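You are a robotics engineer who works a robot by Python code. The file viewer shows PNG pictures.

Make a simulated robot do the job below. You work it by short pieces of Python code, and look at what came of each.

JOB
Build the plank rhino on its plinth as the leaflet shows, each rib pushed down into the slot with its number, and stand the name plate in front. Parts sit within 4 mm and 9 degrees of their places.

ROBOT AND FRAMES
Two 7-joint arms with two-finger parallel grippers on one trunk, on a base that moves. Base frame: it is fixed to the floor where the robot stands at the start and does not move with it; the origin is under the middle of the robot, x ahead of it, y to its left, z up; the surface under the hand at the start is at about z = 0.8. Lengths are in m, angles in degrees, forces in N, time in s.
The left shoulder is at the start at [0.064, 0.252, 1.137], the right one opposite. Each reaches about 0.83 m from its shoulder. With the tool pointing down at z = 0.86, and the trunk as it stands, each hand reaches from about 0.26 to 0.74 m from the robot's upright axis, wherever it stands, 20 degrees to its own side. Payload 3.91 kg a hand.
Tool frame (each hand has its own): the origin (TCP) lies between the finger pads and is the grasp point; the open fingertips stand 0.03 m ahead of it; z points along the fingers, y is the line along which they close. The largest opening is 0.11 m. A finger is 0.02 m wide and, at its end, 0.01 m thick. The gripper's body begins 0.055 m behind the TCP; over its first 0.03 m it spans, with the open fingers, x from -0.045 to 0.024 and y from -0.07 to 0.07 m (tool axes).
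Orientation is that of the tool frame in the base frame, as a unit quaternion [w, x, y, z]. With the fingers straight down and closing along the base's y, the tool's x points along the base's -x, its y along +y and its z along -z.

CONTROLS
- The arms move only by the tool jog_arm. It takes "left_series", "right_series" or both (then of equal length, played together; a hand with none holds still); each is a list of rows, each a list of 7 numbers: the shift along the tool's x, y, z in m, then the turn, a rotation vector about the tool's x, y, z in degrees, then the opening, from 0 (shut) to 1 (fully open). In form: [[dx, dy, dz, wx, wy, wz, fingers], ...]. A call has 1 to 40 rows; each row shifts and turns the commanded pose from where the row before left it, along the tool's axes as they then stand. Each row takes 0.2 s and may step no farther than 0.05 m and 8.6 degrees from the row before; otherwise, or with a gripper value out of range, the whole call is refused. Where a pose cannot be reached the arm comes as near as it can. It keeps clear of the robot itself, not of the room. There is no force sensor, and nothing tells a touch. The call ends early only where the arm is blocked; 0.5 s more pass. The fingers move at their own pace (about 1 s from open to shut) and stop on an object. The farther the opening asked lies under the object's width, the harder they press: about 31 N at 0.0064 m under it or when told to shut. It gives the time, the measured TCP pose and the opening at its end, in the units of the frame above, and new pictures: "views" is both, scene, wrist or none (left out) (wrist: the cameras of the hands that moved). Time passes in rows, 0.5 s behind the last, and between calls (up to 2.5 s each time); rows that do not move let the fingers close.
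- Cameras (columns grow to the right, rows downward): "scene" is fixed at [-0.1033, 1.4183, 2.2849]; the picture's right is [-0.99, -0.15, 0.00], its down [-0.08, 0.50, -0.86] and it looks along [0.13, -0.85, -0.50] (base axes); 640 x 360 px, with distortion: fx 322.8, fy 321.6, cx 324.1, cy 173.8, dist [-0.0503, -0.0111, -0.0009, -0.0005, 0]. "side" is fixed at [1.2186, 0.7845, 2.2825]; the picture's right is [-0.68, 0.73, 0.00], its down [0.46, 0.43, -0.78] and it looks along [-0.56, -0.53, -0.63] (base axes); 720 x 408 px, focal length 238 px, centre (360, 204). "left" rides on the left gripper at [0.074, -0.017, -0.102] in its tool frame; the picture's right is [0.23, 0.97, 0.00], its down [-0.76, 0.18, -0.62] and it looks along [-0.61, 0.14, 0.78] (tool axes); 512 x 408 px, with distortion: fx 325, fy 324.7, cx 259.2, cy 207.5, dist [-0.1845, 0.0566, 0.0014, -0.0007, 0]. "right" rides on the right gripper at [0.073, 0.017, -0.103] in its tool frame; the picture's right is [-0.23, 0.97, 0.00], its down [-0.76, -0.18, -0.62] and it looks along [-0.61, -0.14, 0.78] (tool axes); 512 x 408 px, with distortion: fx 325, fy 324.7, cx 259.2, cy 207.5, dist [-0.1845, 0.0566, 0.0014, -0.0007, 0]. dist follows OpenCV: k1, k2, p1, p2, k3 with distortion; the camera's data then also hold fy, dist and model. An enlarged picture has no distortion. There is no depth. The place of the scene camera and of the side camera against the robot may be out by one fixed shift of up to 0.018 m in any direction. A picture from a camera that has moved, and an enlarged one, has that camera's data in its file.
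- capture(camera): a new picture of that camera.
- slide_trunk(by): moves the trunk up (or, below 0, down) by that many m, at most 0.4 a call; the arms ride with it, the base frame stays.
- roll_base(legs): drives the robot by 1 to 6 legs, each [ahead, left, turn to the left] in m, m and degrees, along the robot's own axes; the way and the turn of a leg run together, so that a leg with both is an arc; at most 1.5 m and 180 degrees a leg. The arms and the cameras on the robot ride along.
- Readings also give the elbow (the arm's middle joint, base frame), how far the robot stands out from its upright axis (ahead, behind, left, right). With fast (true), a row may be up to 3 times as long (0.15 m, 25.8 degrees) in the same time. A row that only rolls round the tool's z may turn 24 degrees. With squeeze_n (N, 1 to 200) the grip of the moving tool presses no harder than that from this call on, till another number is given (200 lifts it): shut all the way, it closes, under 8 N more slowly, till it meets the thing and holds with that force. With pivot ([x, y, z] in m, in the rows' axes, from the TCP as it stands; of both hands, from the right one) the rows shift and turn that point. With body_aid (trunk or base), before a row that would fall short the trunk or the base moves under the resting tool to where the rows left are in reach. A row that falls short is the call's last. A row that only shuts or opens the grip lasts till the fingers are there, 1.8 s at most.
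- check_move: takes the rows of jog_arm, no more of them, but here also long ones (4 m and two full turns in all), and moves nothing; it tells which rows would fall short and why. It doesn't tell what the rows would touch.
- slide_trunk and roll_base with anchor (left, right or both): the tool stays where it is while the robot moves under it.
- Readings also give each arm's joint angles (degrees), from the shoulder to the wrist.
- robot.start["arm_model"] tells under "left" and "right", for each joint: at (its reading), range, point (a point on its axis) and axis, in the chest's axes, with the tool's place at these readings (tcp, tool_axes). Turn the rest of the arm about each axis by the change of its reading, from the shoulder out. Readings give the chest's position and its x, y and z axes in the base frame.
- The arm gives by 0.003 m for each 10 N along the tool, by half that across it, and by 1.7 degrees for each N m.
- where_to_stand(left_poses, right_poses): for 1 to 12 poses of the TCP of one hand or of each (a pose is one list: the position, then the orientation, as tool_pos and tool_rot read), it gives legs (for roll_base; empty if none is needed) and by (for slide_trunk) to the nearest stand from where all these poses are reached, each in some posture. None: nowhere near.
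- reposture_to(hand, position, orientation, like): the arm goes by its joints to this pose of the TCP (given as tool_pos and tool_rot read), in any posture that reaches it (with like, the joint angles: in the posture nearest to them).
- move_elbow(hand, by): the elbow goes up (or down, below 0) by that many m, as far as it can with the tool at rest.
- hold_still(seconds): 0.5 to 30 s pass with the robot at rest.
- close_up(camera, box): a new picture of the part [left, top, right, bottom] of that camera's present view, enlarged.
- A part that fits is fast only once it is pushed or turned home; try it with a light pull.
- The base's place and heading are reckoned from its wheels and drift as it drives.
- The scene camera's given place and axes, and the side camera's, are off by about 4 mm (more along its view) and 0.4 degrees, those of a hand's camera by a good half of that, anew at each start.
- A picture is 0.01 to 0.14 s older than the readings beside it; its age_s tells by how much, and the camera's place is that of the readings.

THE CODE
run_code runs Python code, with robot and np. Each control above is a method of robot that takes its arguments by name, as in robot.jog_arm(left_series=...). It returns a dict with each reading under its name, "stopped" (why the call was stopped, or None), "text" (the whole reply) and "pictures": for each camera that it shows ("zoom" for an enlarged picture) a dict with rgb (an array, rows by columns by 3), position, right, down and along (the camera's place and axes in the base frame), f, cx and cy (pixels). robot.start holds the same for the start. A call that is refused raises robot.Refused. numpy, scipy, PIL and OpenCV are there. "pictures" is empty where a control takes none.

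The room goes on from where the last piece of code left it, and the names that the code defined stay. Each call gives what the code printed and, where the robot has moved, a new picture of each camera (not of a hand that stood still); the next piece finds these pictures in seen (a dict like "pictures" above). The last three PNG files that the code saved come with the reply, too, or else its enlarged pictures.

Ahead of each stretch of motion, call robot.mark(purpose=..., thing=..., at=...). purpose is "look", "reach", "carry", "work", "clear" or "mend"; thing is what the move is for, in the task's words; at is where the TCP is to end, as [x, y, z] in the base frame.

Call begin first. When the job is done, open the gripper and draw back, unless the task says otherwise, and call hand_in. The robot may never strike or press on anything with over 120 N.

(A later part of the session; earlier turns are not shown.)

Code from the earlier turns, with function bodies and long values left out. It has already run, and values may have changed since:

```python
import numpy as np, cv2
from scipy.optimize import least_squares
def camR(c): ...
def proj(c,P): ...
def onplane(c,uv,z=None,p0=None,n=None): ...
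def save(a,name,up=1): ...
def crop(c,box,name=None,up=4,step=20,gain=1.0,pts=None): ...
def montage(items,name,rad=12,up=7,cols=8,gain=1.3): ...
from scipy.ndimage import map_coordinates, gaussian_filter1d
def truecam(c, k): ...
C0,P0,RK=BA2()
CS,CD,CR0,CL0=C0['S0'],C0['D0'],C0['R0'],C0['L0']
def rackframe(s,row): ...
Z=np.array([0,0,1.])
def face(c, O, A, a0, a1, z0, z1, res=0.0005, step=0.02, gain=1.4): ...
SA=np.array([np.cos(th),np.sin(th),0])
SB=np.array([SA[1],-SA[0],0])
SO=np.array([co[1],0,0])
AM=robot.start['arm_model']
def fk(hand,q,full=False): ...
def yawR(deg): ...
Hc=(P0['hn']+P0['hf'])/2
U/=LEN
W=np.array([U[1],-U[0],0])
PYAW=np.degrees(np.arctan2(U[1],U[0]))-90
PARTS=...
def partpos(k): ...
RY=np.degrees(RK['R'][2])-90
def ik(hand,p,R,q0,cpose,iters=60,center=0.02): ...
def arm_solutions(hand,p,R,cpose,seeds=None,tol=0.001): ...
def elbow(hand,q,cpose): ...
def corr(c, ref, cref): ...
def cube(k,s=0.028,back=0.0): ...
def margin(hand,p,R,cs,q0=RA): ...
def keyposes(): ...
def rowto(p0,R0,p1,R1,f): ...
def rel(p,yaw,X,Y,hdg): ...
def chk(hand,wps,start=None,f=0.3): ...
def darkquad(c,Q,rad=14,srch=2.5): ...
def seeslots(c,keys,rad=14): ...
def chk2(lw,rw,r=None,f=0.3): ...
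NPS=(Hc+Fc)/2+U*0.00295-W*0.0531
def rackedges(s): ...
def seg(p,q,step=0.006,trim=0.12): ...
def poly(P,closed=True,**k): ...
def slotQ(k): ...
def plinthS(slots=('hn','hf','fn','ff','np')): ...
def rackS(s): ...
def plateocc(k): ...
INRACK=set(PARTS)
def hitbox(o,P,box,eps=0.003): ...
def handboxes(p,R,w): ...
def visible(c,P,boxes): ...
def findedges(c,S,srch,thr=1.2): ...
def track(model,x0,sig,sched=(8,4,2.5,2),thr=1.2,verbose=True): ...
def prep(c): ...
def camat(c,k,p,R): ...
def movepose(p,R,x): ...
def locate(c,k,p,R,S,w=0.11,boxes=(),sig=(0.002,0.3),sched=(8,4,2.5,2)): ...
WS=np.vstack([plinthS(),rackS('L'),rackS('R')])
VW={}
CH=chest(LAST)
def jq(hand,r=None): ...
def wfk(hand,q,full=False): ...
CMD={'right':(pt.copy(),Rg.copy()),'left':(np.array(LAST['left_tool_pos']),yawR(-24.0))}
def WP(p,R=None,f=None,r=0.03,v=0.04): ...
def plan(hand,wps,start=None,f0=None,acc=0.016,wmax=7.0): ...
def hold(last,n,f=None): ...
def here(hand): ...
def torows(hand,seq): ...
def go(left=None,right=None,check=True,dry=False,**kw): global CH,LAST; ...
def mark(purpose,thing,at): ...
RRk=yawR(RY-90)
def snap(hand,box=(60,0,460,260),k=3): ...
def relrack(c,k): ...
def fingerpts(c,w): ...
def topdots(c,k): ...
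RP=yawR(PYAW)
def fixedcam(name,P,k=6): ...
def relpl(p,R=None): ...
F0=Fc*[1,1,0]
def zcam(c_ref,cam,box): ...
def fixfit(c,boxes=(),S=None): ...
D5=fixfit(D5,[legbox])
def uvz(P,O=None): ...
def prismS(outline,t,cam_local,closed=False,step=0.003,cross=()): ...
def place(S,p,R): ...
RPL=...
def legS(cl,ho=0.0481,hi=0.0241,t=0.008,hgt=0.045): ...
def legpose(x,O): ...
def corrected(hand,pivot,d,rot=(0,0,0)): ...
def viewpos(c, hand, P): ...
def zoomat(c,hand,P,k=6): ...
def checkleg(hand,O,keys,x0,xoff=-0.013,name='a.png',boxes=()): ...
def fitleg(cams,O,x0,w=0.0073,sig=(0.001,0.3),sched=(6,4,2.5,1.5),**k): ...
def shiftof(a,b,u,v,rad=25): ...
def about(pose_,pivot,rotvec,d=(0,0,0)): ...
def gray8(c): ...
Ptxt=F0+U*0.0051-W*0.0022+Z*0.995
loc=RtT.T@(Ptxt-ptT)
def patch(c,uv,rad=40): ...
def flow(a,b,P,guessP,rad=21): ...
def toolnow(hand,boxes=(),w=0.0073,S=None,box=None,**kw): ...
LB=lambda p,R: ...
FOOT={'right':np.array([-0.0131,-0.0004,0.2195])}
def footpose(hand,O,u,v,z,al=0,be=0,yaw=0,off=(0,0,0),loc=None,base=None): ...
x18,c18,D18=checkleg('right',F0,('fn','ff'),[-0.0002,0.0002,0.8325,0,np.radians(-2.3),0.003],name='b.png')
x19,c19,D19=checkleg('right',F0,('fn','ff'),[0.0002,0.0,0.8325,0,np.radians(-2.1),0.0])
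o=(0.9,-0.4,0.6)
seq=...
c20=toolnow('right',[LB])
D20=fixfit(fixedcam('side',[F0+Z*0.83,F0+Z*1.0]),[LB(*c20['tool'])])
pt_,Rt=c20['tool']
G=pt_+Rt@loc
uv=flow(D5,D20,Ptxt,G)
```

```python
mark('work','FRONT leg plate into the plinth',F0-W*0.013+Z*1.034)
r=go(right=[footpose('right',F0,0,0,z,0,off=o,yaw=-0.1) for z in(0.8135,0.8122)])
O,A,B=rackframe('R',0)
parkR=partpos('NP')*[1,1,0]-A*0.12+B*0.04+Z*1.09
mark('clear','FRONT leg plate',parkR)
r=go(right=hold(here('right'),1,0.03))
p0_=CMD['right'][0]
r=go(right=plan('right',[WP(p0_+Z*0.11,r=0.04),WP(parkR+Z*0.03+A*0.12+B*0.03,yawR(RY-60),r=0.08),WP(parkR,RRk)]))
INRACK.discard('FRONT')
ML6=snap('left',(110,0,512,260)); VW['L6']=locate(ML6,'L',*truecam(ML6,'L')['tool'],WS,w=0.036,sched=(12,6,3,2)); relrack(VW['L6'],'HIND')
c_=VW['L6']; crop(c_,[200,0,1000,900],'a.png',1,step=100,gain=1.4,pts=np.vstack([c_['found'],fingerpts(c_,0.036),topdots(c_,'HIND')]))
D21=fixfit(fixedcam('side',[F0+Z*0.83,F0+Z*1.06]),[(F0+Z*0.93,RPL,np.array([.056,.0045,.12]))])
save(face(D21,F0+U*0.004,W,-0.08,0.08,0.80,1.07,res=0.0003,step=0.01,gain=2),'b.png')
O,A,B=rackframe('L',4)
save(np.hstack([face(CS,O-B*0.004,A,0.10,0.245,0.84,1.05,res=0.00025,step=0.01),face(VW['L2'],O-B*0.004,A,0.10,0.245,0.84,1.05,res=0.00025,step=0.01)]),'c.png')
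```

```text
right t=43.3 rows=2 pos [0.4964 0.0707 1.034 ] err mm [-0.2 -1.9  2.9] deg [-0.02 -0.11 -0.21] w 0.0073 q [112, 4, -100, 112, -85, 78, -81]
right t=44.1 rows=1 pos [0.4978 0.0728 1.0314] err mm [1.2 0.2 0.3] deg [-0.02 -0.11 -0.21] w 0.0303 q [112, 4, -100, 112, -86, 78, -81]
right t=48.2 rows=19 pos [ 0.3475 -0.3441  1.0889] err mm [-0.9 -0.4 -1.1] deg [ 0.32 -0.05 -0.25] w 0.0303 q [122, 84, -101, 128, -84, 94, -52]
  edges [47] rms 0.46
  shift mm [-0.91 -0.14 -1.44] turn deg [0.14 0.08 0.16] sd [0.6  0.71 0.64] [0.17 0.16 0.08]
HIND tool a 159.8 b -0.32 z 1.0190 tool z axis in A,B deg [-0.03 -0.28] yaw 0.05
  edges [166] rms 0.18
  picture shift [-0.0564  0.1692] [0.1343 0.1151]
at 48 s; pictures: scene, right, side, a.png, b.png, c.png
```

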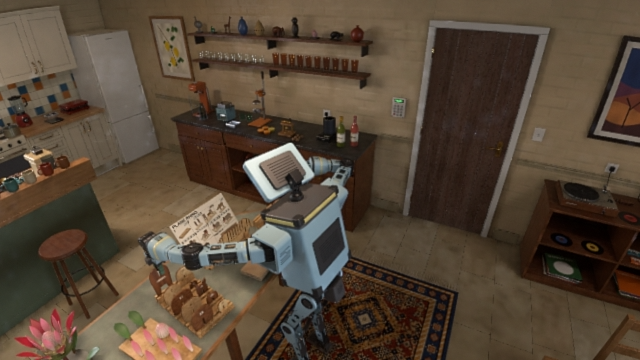

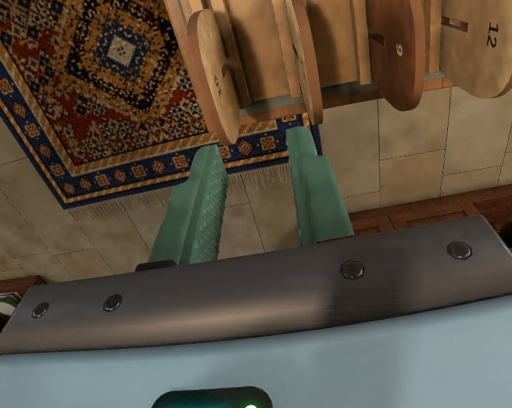

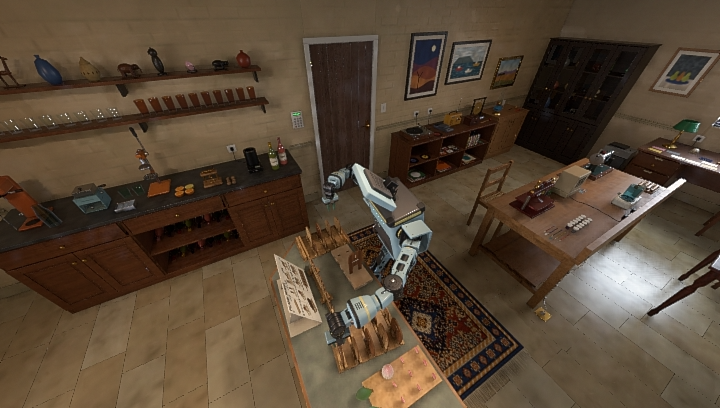

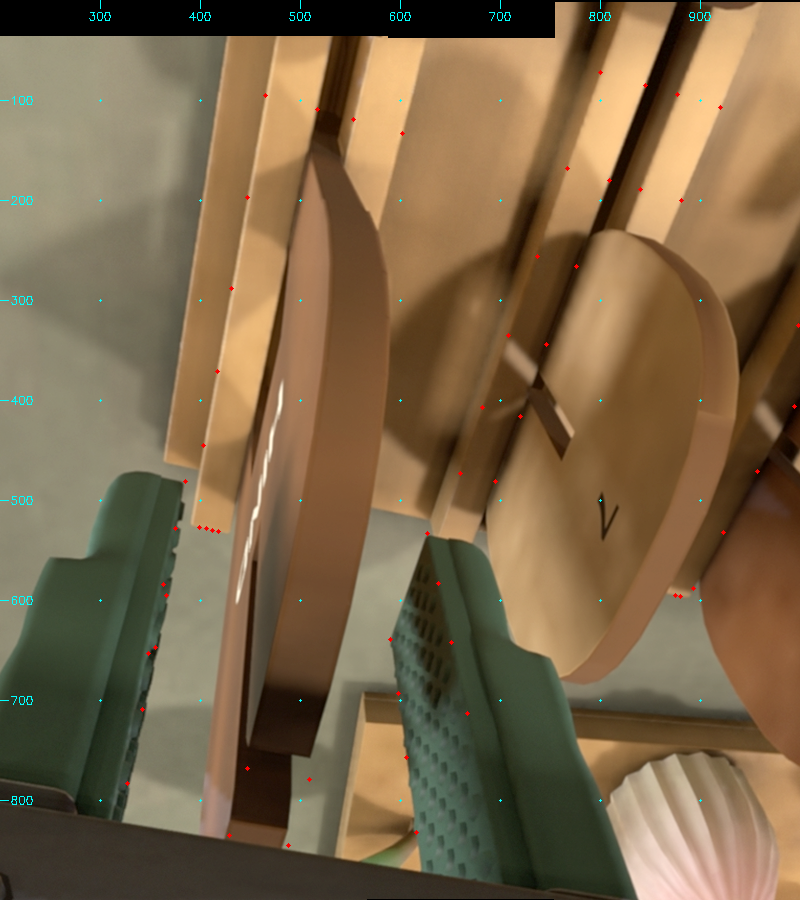

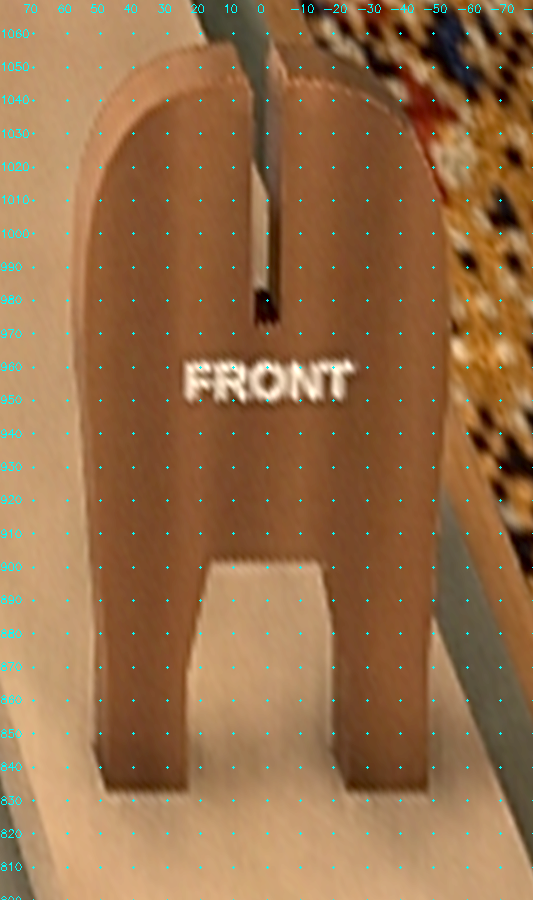

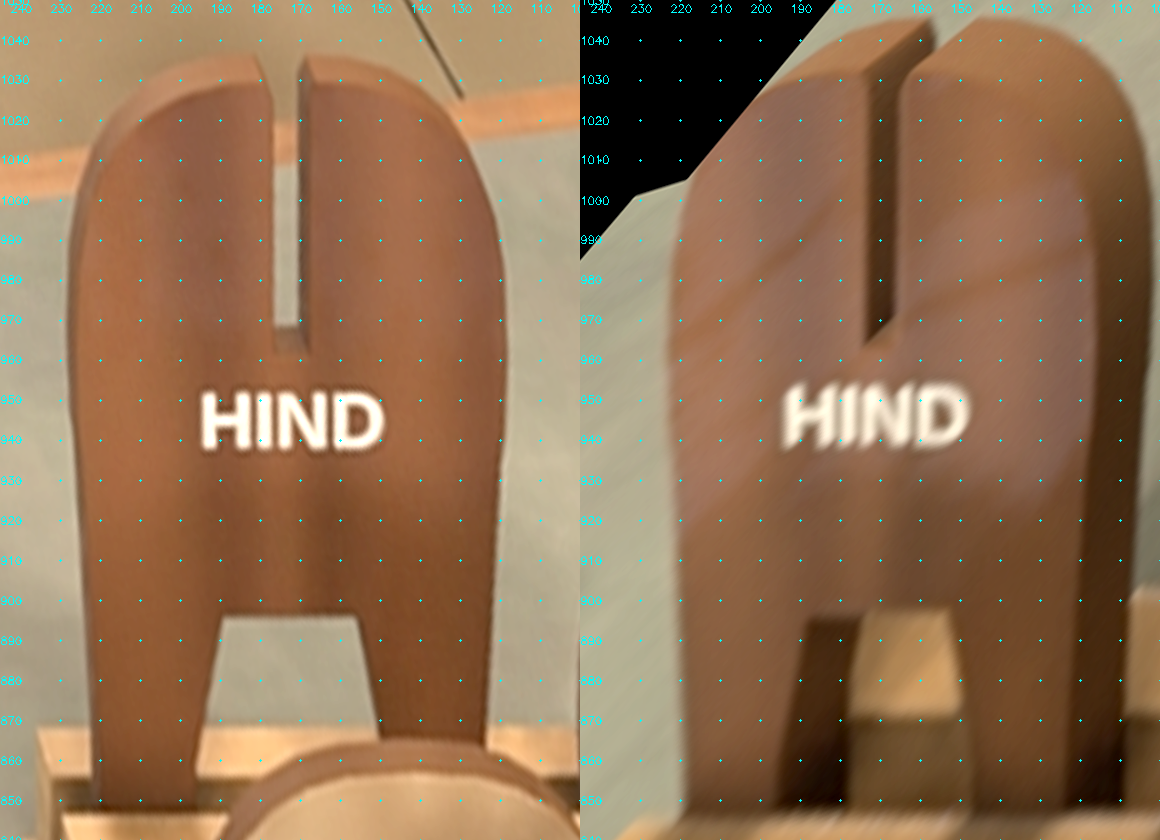

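```python
H0=Hc*[1,1,0]
FOOT['left']=np.array([-0.0117,0,0.213])
mark('reach','HIND leg plate',CMD['left'][0])
r=go(left=hold(here('left'),1,0.0))
g=CMD['left'][0].copy()
hov=footpose('left',H0,1.6,0.55,0.8325+0.007,al=-3.5,off=(0,0,0))
mark('carry','HIND leg plate',hov[0])
ls=plan('left',[WP(g+Z*0.05,v=0.02,r=0),WP(g*[1,1,0]+Z*1.215,r=0.035),WP(F0+W*0.15+U*0.05+Z*1.215,yawR(PYAW+15),r=0.10),WP(H0+W*0.13+U*0.06+Z*1.17,RP,r=0.06),WP(hov[0]+Z*0.05,hov[1],r=0.03),WP(hov[0],v=0.02)])
# clearance of the carried plate to FRONT and the spine
def platepts(p,R,loc,hw,hgt,n=9):
    return np.array([p+R@(loc+[x,0,-z]) for x in np.linspace(-hw,hw,n) for z in np.linspace(0,hgt,n)])
def boxdist(P,box):
    c0,Rb,hs=box; return np.linalg.norm(np.maximum(np.abs((P-c0)@Rb)-hs,0),axis=1).min()
FB=(F0+Z*0.93,RPL,np.array([.055,.004,.116])); SPB=(SO+SB*0.004-SA*0.015+Z*0.88,np.c_[SA,SB,Z],np.array([.235,.004,.076]))
for nm,b in[('FRONT',FB),('spine',SPB)]+[(k,plateocc(k)) for k in('7','11','15','4')]:
    print(nm,round(min(boxdist(platepts(p,R,FOOT['left'],0.055,0.225),b) for p,R,f in ls[4:]),3),end='; ')
r=go(left=ls)
INRACK.discard('HIND')
```

```text
left t=49.0 rows=1 pos [0.9477 0.3787 1.0184] err mm [-1.5 -1.6 -1.1] deg [-0.12  0.19 -0.1 ] w 0.0077 q [103, 47, -97, 44, -85, 85, -94]
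FRONT 0.048; spine 0.046; 7 0.079; 11 0.15; 15 0.017; 4 0.131; left t=55.5 rows=31 pos [ 0.444  -0.115   1.0524] err mm [-1.7  1.1  0.3] deg [-0.36  0.17  0.28] w 0.0077 q [111, -12, -96, 88, -81, 86, -72]
at 56 s; pictures: scene, left, side
```

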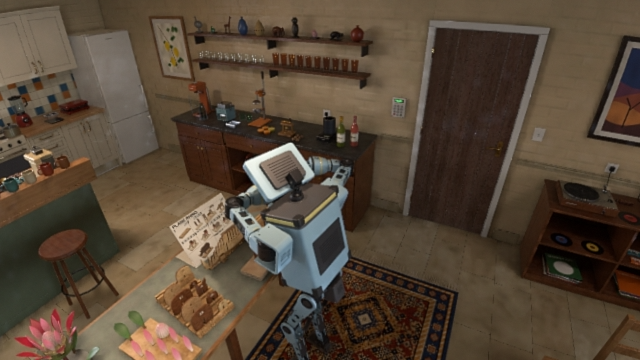

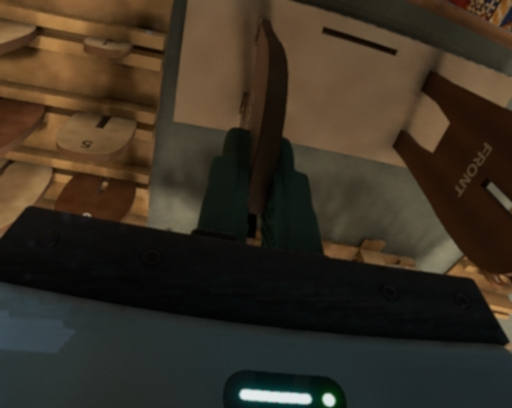

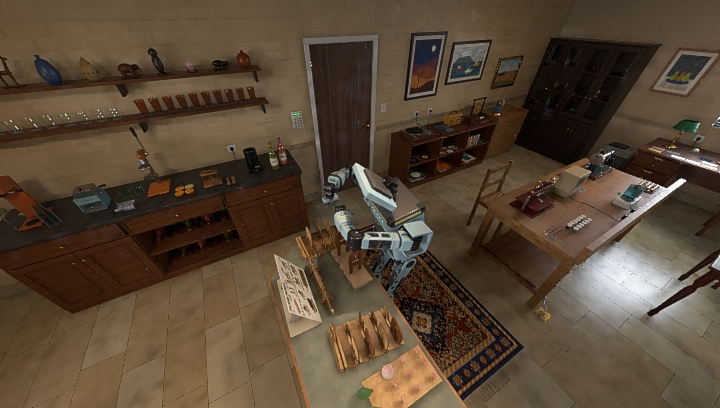

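```python
LBL=lambda p,R:(p+R@[-0.012,0,0.102],R,np.array([0.056,0.0045,0.114]))
c22=toolnow('left',[LBL,FB],w=0.0077,box=(40,0,470,260)); ft=c22['tool'][0]+c22['tool'][1]@FOOT['left']; print('foot',uvz(ft,H0).round(2))
x22,c22,D22=checkleg('left',H0,('hn','hf'),np.r_[uvz(ft,H0)/1e3,0,np.radians(3.5),0],xoff=-0.012,boxes=[FB])
```

```text
edges [175] rms 0.51
  shift mm [-0.5  -0.15 -0.53] turn deg [0.17 0.08 0.09] sd [0.44 0.27 0.21] [0.06 0.12 0.02]
 tool u -196.39 v -12.16 z 1.0516 | z-axis toward U 3.39 W -0.16, yaw 0.29  seen-cmd uvz [-0.51 -1.01 -0.46]
foot [  0.74  -1.04 838.99]
  edges [178] rms 0.50
  shift mm [-0.43 -0.17 -0.59] turn deg [0.18 0.09 0.1 ] sd [0.44 0.27 0.21] [0.06 0.12 0.02]
 tool u -196.39 v -12.08 z 1.0516 | z-axis toward U 3.39 W -0.18, yaw 0.30  seen-cmd [-1.03 -0.24 -0.52]
  edges [88] rms 0.24
  picture shift [-0.1798  0.0776] [0.1776 0.1558]
  edges [58, 34, 110] rms 0.50
  leg foot u,v,z [  1.06  -0.87 838.47] turn about U,W,Z [-0.    3.42  0.47] sd [0.06 0.1  0.54] [0.24 0.1  0.04]
at 56 s; pictures: a.png
```

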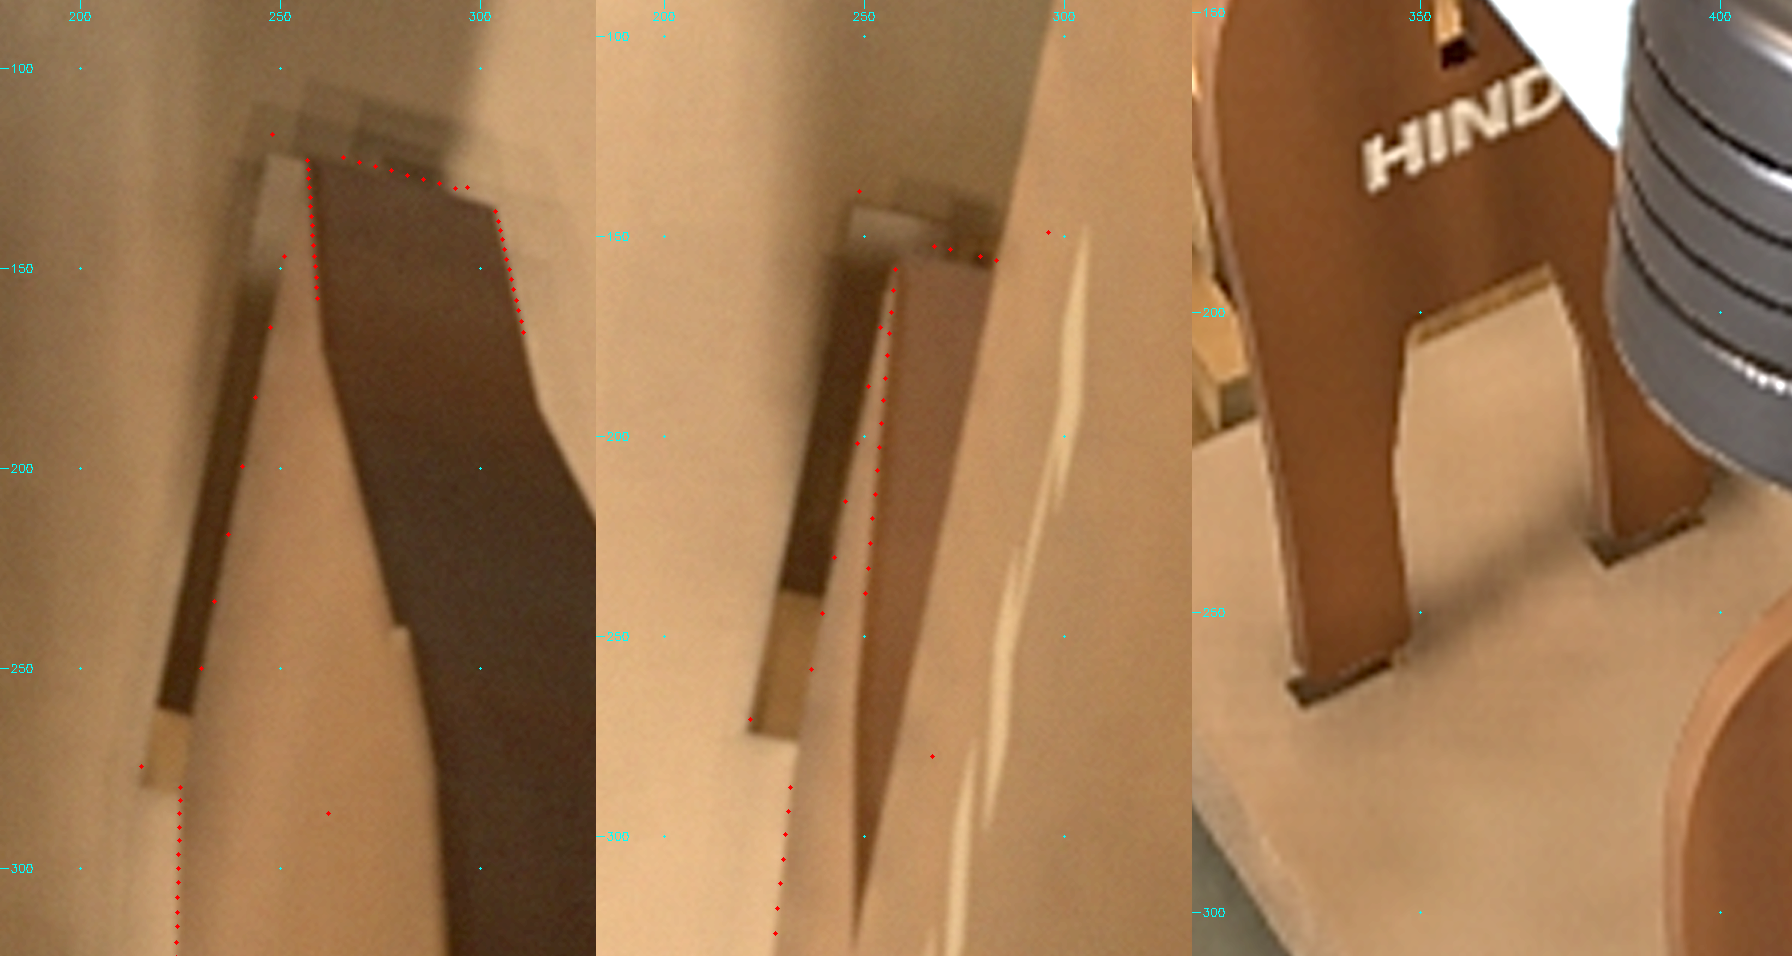

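```python
def resid(c_,groups,boxes,sr=5):
    for n,S_ in groups.items():
        vis=visible(c_,S_[:,:3],boxes); 
        if vis.sum()<3: continue
        q,nn,ok=findedges(c_,S_[vis],sr); uv=proj(c_,S_[vis,:3]); e=((q-uv)*nn).sum(1)[ok]
        print(n,ok.sum(),'med %.2f'%np.median(e),'dir',nn[ok].mean(0).round(1),end=' | ')
    print()
G_={'AB':seg(P0['plA'],P0['plB']),'BC':seg(P0['plB'],P0['plC']),'DA':seg(P0['plD'],P0['plA'])}
for k in('hn','hf','np'):
    Q=slotQ(k)
    for i in range(4): G_[k+str(i)]=seg(Q[i],Q[(i+1)%4],0.002,0.25)
bx=[LBL(*c22['tool']),FB]+handboxes(*c22['tool'],0.0077)
resid(c22,G_,bx)
crop(c22,[200,0,1500,600],'a.png',1,step=1000,gain=2.2,pts=c22['found'])
p,R=truecam(dict(c22,position=robot.capture(camera='left')['pictures']['left']['position']),'L')['tool']
cP=locate(c22,'L',*c22['tool'],plinthS(),w=0.0077,boxes=[LBL(*c22['tool']),FB]); print(relpl(*cP['tool'])); resid(cP,G_,bx)
```

```text
AB 21 med -0.14 dir [-1.  -0.1] | BC 32 med 2.42 dir [-0.2  1. ] | DA 47 med 0.40 dir [ 0.3 -1. ] | hn3 12 med 0.02 dir [1.  0.2] | hf3 12 med -0.19 dir [1.  0.2] | np0 40 med 4.53 dir [-0.3  1. ] | np1 3 med 0.59 dir [-0.9 -0.4] | np2 40 med -3.11 dir [ 0.3 -1. ] | np3 3 med 0.49 dir [1.  0.3] | 
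  edges [169] rms 0.30
  shift mm [-0.1   0.52  0.6 ] turn deg [-0.1   0.18  0.14] sd [0.47 0.33 0.27] [0.08 0.12 0.03]
u -195.92 v -12.32 z 1.0522 | z-axis toward U 3.25 W -0.33, yaw 0.44
AB 21 med 0.01 dir [-1.  -0.1] | BC 32 med -0.06 dir [-0.2  1. ] | DA 48 med 0.09 dir [ 0.3 -1. ] | hn3 12 med -0.13 dir [1.  0.2] | hf3 12 med 0.12 dir [1.  0.2] | np0 40 med 0.48 dir [-0.3  1. ] | np1 3 med 0.55 dir [-0.9 -0.4] | np2 40 med 0.80 dir [ 0.3 -1. ] | np3 3 med 0.47 dir [1.  0.3] |
at 56 s; pictures: a.png
```

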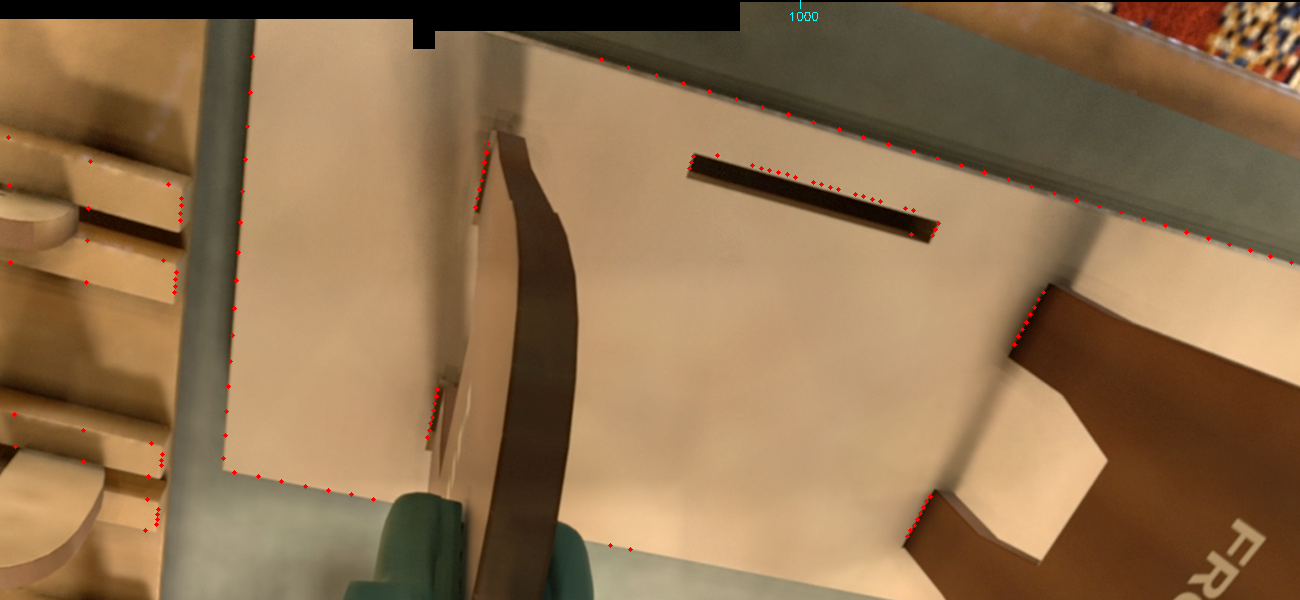

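```python
def coarse(c_,S,bx,rad=12):
    vis=visible(c_,S[:,:3],bx); S=S[vis]
    uv=proj(c_,S[:,:3]); t=proj(c_,S[:,:3]+S[:,3:6]*1e-4)-uv; t/=np.linalg.norm(t,axis=1,keepdims=True); n=np.c_[-t[:,1],t[:,0]]
    s=np.arange(-1.5*rad-3,1.5*rad+3.01,0.5); X=uv[:,None]+s[None,:,None]*n[:,None]
    prof=np.stack([map_coordinates(c_['f32'][k],[X[...,1],X[...,0]],order=1,mode='nearest') for k in range(3)],-1)
    g=np.linalg.norm(gaussian_filter1d(prof,2.2,axis=1,order=1),axis=2); g=g/(g.max(1,keepdims=True)+1.0)
    sh=np.array([(a,b) for a in np.arange(-rad,rad+.1,1) for b in np.arange(-rad,rad+.1,1)])
    idx=np.clip(np.round((sh@n.T-s[0])/0.5).astype(int),0,len(s)-1)
    sc=g[np.arange(len(S))[None,:],idx].mean(1)-0.03*(sh**2).sum(1)/rad**2
    return sh[sc.argmax()],np.median((S[:,:3]-c_['position'])@camR(c_)[2])
_track0=track
def locate(c,k,p,R,S,w=0.11,boxes=(),sig=(0.0015,0.25),sched=(4,3,2,2),rad=12):
    prep(c); occ=[plateocc(n) for n in INRACK]+list(boxes)
    c0_=camat(c,k,p,R); sh,dep=coarse(c0_,S,occ+handboxes(p,R,w),rad)
    state={'sh':sh}
    def model(x):
        pp,RR=movepose(p,R,x); return [(camat(c,k,pp,RR),S,occ+handboxes(pp,RR,w))]
    # start from the coarse shift, put in as a small sideways move of the hand
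    Rm=camR(c0_); d0=-(Rm[0]*sh[0]+Rm[1]*sh[1])*dep/c['f']; d0=d0-Rm[2]*d0[2]/Rm[2][2]*0
    x,sd,D=track(model,np.zeros(6),[sig[0]]*3+[np.radians(sig[1])]*3,sched,start=np.r_[d0,0,0,0])
    print('  coarse',sh,'shift mm',(x[:3]*1e3).round(2),'turn deg',np.degrees(x[3:]).round(2),'sd',(sd[:3]*1e3).round(2),np.degrees(sd[3:]).round(2))
    cc=model(x)[0][0]; cc['found']=D[0][1]; return cc
def track(model,x0,sig,sched=(8,4,2.5,2),thr=1.2,verbose=True,start=None):
    x0=np.array(x0,float); x=x0.copy() if start is None else np.array(start,float); sig=np.array(sig,float)
    for sr in sched:
        D=[]; nv=[]
        for c_,S,bx in model(x):
            vis=visible(c_,S[:,:3],bx); idx=np.where(vis)[0]; nv.append(len(idx))
            if len(idx)==0: D.append((idx,np.zeros((0,2)),np.zeros((0,2)))); continue
            q,n,ok=findedges(c_,S[idx],sr,thr); D.append((idx[ok],q[ok],n[ok]))
        def f(z):
            xx=x0+z*sig
            r_=[((proj(c_,S[d[0],:3])-d[1])*d[2]).sum(1) for (c_,S,bx),d in zip(model(xx),D)]
            r_=np.concatenate(r_); fs=max(0.6,sr/3)
            return np.r_[np.sign(r_)*fs*np.sqrt(np.log1p((r_/fs)**2))/1.0,z]
        s_=least_squares(f,(x-x0)/sig,max_nfev=30); x=x0+s_.x*sig
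    r_=s_.fun[:-len(x)]; cov=np.linalg.inv(s_.jac.T@s_.jac)
    if verbose: print('  edges',[len(d[0]) for d in D],'of',nv,'rms %.2f'%r_.std())
    return x,np.sqrt(np.diag(cov))*sig,D
x22,c22,D22=checkleg('left',H0,('hn','hf'),np.r_[0.0011,-0.0016,0.839,0,np.radians(3.4),np.radians(0.45)],xoff=-0.012,boxes=[FB])
print('tool-based foot',uvz(c22['tool'][0]+c22['tool'][1]@FOOT['left'],H0).round(2))
```

```text
edges [233] of [237] rms 0.43
  coarse [-2.  4.] shift mm [-0.97  0.56 -0.1 ] turn deg [0.04 0.15 0.24] sd [0.36 0.21 0.2 ] [0.04 0.1  0.02]
 tool u -195.83 v -12.80 z 1.0521 | z-axis toward U 3.24 W -0.21, yaw 0.44  seen-cmd [-1.58  0.48 -0.03]
  edges [89] of [94] rms 0.25
  picture shift [-0.2007  0.0835] [0.1753 0.1553]
  edges [58, 30, 104] of [58, 35, 120] rms 0.45
  leg foot u,v,z [  1.19  -1.4  837.9 ] turn about U,W,Z [-0.17  3.3   0.56] sd [0.07 0.09 0.69] [0.23 0.1  0.04]
tool-based foot [  0.76  -1.87 839.38]
at 56 s; pictures: a.png
```

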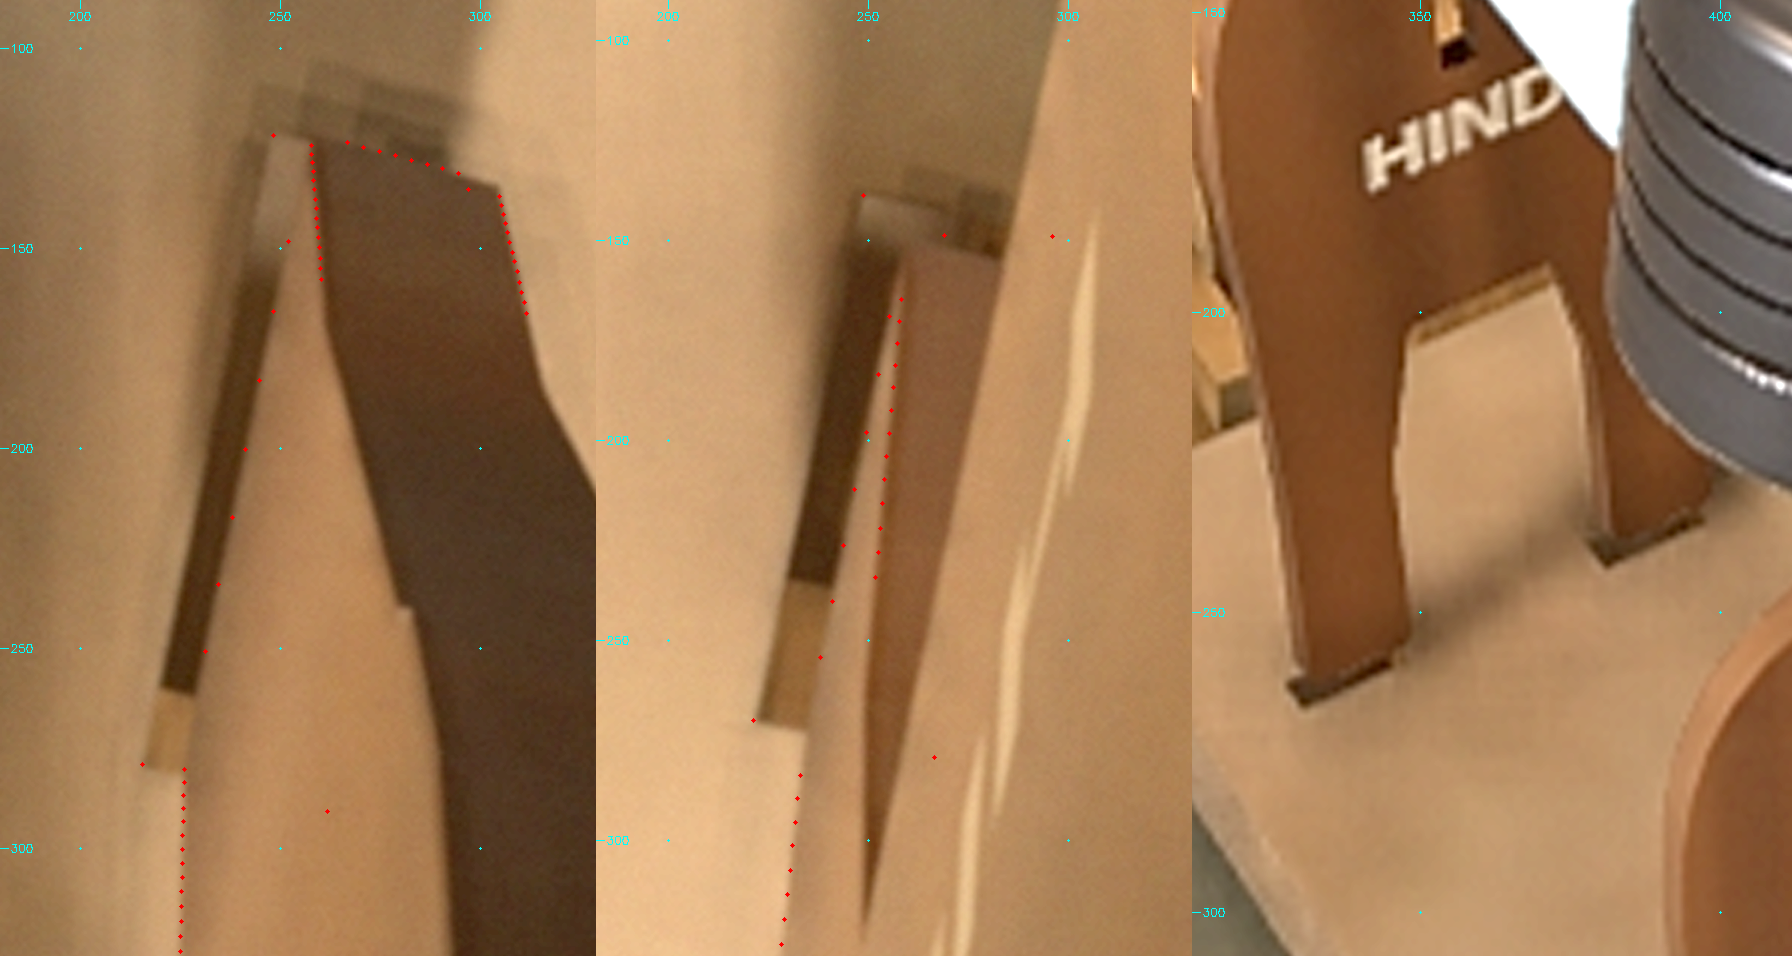

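```python
o=(-0.4,-1.9,-0.4)
mark('work','HIND leg plate into the plinth',H0-W*0.012+Z*1.0275)
seq=[footpose('left',H0,*a,off=o,yaw=-0.5) for a in((1.6,-0.6,0.8355,-3.5),(1.6,-0.5,0.8325,-3.5),(1.5,-0.4,0.8305,-3.5),(-1.2,1.2,0.8303,-3.5),(-3.6,2.6,0.8310,-3.5),(-3.9,2.7,0.8317,-3.5),(-3.9,2.5,0.8317,-3.5),(-3.2,1.5,0.830,-3.2),(-2.0,0.5,0.8275,-2.5))]
r=go(left=seq)
c23=toolnow('left',[LBL,FB],w=0.0077,box=(60,0,512,260)); ft=c23['tool'][0]+c23['tool'][1]@FOOT['left']; print('foot',uvz(ft,H0).round(2))
save(np.hstack([np.clip(zoomat(c23,'left',P0[n])['rgb']*2.0,0,255).astype(np.uint8) for n in('hn','hf')]),'a.png',1.4)
```

```text
left t=57.7 rows=9 pos [ 0.4476 -0.1162  1.042 ] err mm [ 0.  -0.2  1.3] deg [0.42 0.17 0.2 ] w 0.0077 q [110, -12, -97, 88, -82, 84, -73]
  edges [213] of [217] rms 0.44
  coarse [-4.  8.] shift mm [-0.85  0.89 -0.28] turn deg [0.09 0.21 0.35] sd [0.35 0.25 0.2 ] [0.05 0.1  0.02]
 tool u -196.81 v -10.39 z 1.0416 | z-axis toward U 2.95 W -0.38, yaw -0.07  seen-cmd uvz [-1.55 -1.01  0.9 ]
foot [ -1.37  -0.09 828.81]
at 58 s; pictures: scene, left, side, a.png
```

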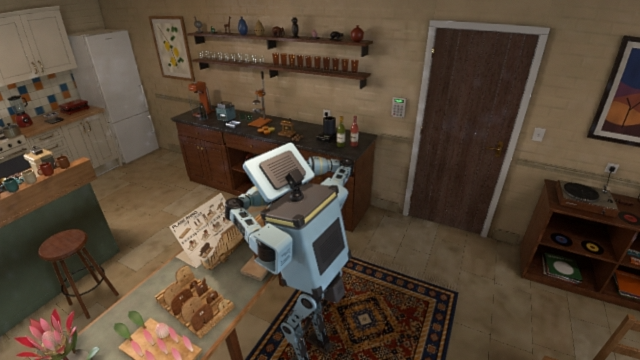

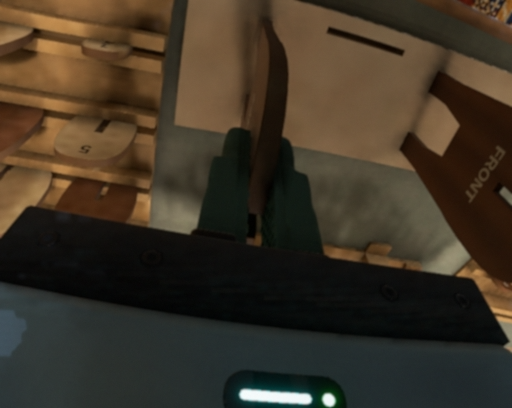

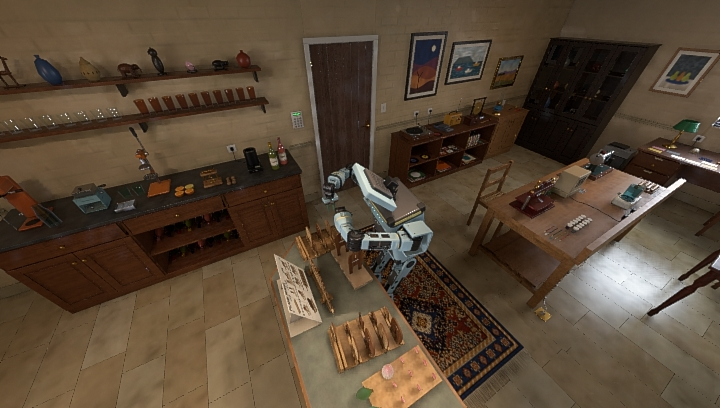

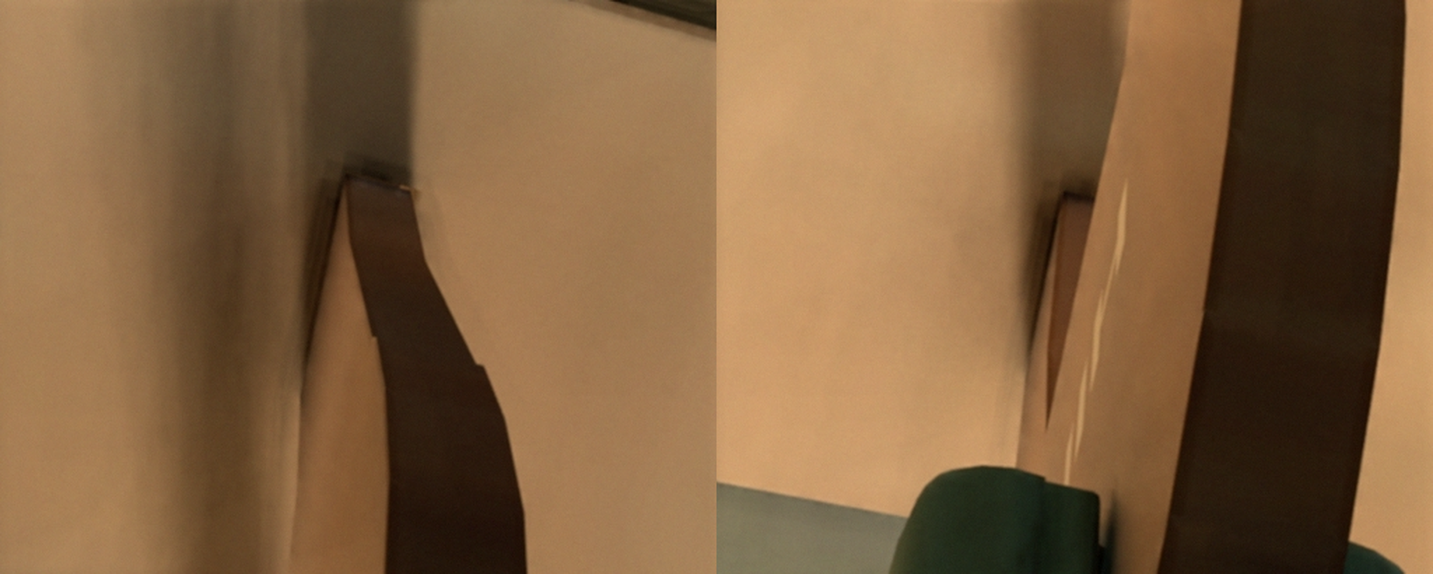

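```python
o=(-0.6,-1.4,0.0)
seq=[footpose('left',H0,*a,off=o,yaw=-0.4) for a in((-1.2,0.2,0.8255,-1.6),(-0.5,0,0.823,-0.7),(-0.2,0,0.8195,-0.2),(0,0,0.8155,0),(0,0,0.8115,0),(0,0,0.809,0),(0,0,0.809,0),(0,0,0.812,0))]
r=go(left=seq)
c24=toolnow('left',[LBL,FB],w=0.0077,box=(60,0,512,260)); ft=c24['tool'][0]+c24['tool'][1]@FOOT['left']; print('foot',uvz(ft,H0).round(2))
# name plate: measure it from the earlier right-hand views
O,A,B=rackframe('R',0)
for n in('R0','R1'):
    c_=VW[n]; print(n)
NPc={'R0':[(689,121),(949,141),(948,165),(689,142)],'R1':[(735,95),(943,110),(942,129),(735,112)]}
montage([(n+str(i),VW[n],uv) for n in NPc for i,uv in enumerate(NPc[n])],'a.png',rad=20,up=6,cols=4)
save(np.hstack([face(CD,O+B*0.003,A,0.11,0.245,0.80,0.89,res=0.0002,step=0.01,gain=2.5),face(VW['R3'],O+B*0.003,A,0.11,0.245,0.80,0.89,res=0.0002,step=0.01,gain=1.5)]),'b.png')
save(face(CS,O-B*0.003,A,0.11,0.245,0.80,0.89,res=0.0002,step=0.01,gain=2.5),'c.png')
```

```text
left t=59.5 rows=8 pos [ 0.449  -0.1057  1.027 ] err mm [-0.8 -1.   2. ] deg [ 0.11 -0.02  0.09] w 0.0077 q [109, -8, -99, 93, -84, 80, -71]
  edges [208] of [208] rms 0.40
  coarse [-3.  2.] shift mm [ 0.31  0.46 -0.53] turn deg [0.03 0.09 0.28] sd [0.31 0.25 0.17] [0.05 0.09 0.02]
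 tool u -185.00 v -11.41 z 1.0282 | z-axis toward U 0.08 W -0.24, yaw -0.12  seen-cmd uvz [-1.21 -1.11  3.22]
foot [ -0.24  -0.59 815.17]
R0
R1
at 60 s; pictures: scene, left, side, a.png, b.png, c.png
```

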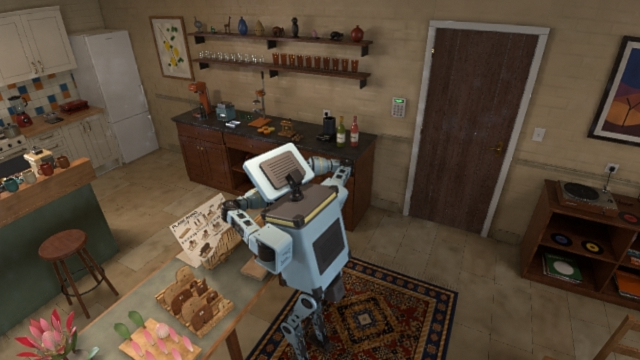

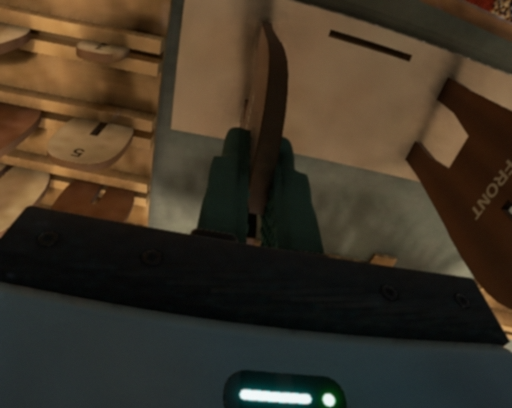

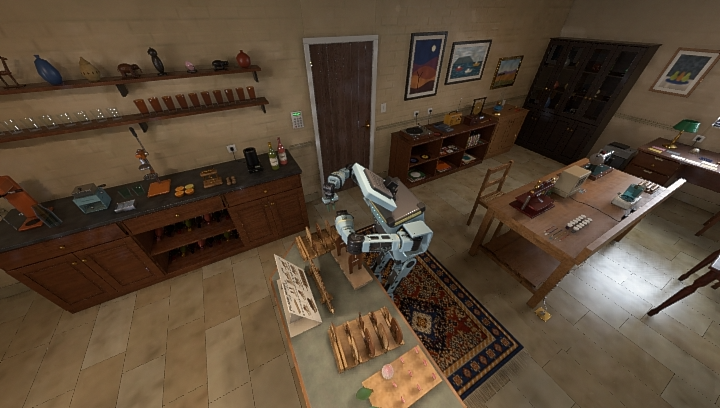

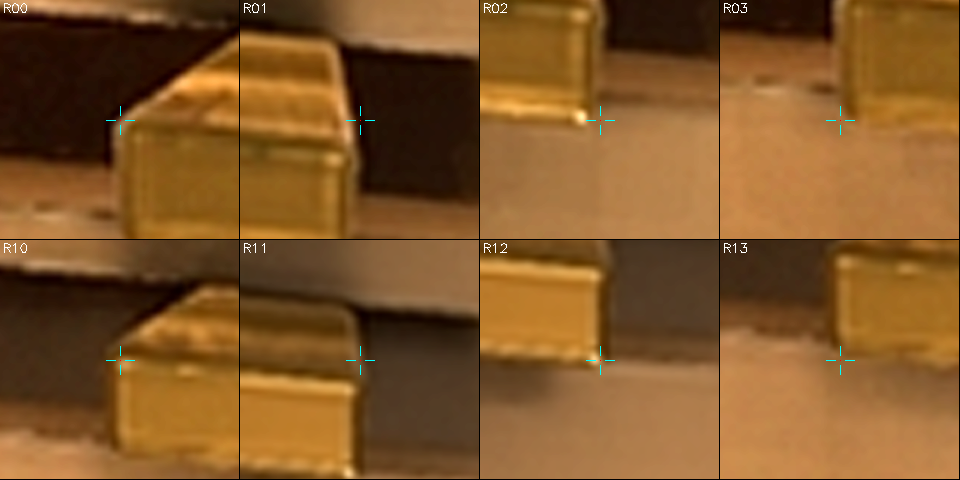

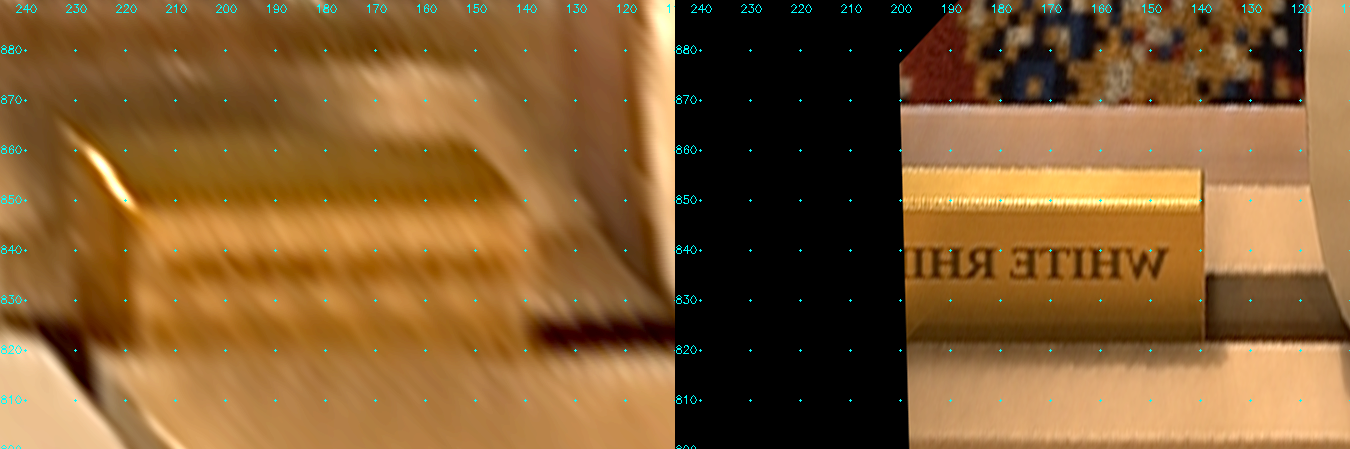

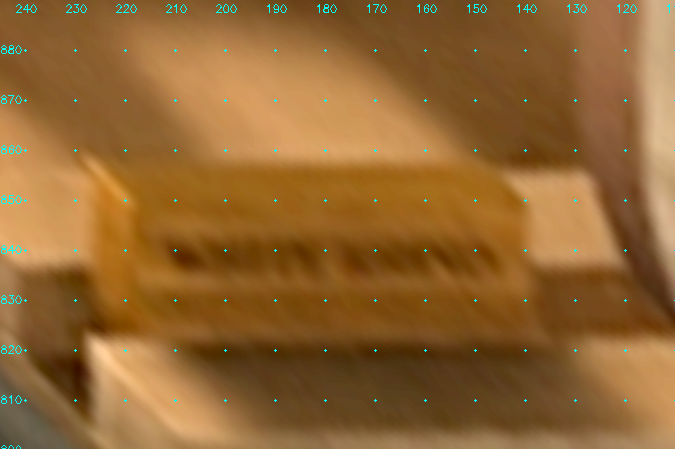

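```python
PARTS['NP']=('R',0,179,0.8495)
def family(hand,p,R,q0,n=9,step=0.025):
    """postures for one pose, from low to high elbow"""
    cp_,cR_=CH; out=[]
    q,e=ik(hand,p,R,q0,CH,center=0)
    for sgn in(-1,1):
        qq=q.copy(); lst=[]
        for i in range(n):
            T,Rc,pts,axs=fk(hand,qq,True); J=np.vstack([np.cross(axs,T-pts).T,axs.T]); nv=np.linalg.svd(J)[2][-1]
            dz=(wfk(hand,qq+nv,True)[2][3]-wfk(hand,qq,True)[2][3])[2]
            if i==0: ref=nv*np.sign(dz)*sgn
            nv=nv*np.sign(nv@ref); ref=nv
            qq,e=ik(hand,p,R,qq+nv*12,CH,center=0)
            if e>0.001: break
            lst.append(qq.copy())
        out=(lst[::-1]+[q]) if sgn<0 else out+lst
    return out
mid=(H0+F0)/2
import copy
AM0=copy.deepcopy(AM); AM=copy.deepcopy(AM); AM['right']['range'][6]=[-260,260]
for nm,p,R,q0 in(('pick',partpos('NP')+A*0.02+Z*0.01,yawR(RY+90),[72,70,-96,132,-123,72,152]),('put',NPS*[1,1,0]+U*0.02+Z*0.868,yawR(PYAW+90),[85,25,-108,124,-118,79,186])):
    print(nm)
    for q in family('right',p,R,q0,5):
        pts=wfk('right',q,True)[2]; print(q.round(0),'elbow uvz',uvz(pts[3],mid).round(0),'wrist',uvz(pts[5],mid).round(0))
AM=AM0
r_=robot.capture(camera='side')
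Dw=fixedcam('side',[H0+Z*0.83,H0+Z*1.35,F0+Z*1.35+U*0.15]); crop(Dw,[0,0,Dw['rgb'].shape[1],Dw['rgb'].shape[0]],'a.png',2,step=1000,gain=1.6,pts=proj(Dw,wfk('left',jq('left'),True)[2]))
```

```text
pick
[  35.   58.  -54.  133. -131.   92.  147.] elbow uvz [-447. -275. 1061.] wrist [-210.  -79. 1050.]
[  42.   60.  -62.  133. -129.   88.  150.] elbow uvz [-456. -263. 1079.] wrist [-210.  -79. 1050.]
[  49.   61.  -71.  133. -128.   85.  152.] elbow uvz [-462. -251. 1095.] wrist [-210.  -79. 1050.]
[  56.   62.  -79.  133. -127.   82.  155.] elbow uvz [-466. -239. 1111.] wrist [-210.  -79. 1050.]
[  64.   63.  -88.  133. -126.   79.  157.] elbow uvz [-469. -228. 1126.] wrist [-210.  -79. 1050.]
[  71.   63.  -96.  133. -125.   76.  159.] elbow uvz [-470. -216. 1141.] wrist [-210.  -79. 1050.]
[  79.   62. -105.  133. -124.   73.  161.] elbow uvz [-470. -205. 1157.] wrist [-210.  -79. 1050.]
[  86.   61. -113.  133. -124.   69.  164.] elbow uvz [-469. -192. 1173.] wrist [-210.  -79. 1050.]
[  93.   59. -122.  133. -123.   66.  166.] elbow uvz [-466. -178. 1190.] wrist [-210.  -79. 1050.]
[ 100.   56. -130.  133. -123.   62.  169.] elbow uvz [-460. -163. 1209.] wrist [-210.  -79. 1050.]
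[ 106.   53. -137.  133. -122.   57.  172.] elbow uvz [-452. -146. 1229.] wrist [-210.  -79. 1050.]
put
[  51.   17.  -76.  119. -137.  108.  169.] elbow uvz [-267. -129.  985.] wrist [  23.  -53. 1058.]
[  57.   18.  -82.  119. -132.  103.  174.] elbow uvz [-277. -107. 1008.] wrist [  23.  -53. 1058.]
[  64.   19.  -88.  119. -128.   98.  178.] elbow uvz [-283.  -86. 1033.] wrist [  23.  -53. 1058.]
[  70.   18.  -94.  119. -124.   93.  182.] elbow uvz [-285.  -66. 1061.] wrist [  23.  -53. 1058.]
[  77.   18. -100.  119. -121.   87.  186.] elbow uvz [-284.  -47. 1090.] wrist [  23.  -53. 1058.]
[  83.   16. -107.  119. -117.   81.  189.] elbow uvz [-278.  -31. 1121.] wrist [  23.  -53. 1058.]
[  90.   14. -113.  119. -114.   74.  192.] elbow uvz [-269.  -16. 1153.] wrist [  23.  -53. 1058.]
[  96.   11. -119.  119. -112.   68.  195.] elbow uvz [-254.   -5. 1185.] wrist [  23.  -53. 1058.]
[ 102.    7. -124.  119. -109.   61.  198.] elbow uvz [-236.    3. 1217.] wrist [  23.  -53. 1058.]
[ 108.    3. -130.  119. -107.   54.  201.] elbow uvz [-213.    8. 1247.] wrist [  23.  -53. 1058.]
[ 113.   -2. -135.  119. -105.   46.  204.] elbow uvz [-187.    8. 1276.] wrist [  23.  -53. 1058.]
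at 60 s; pictures: a.png
```

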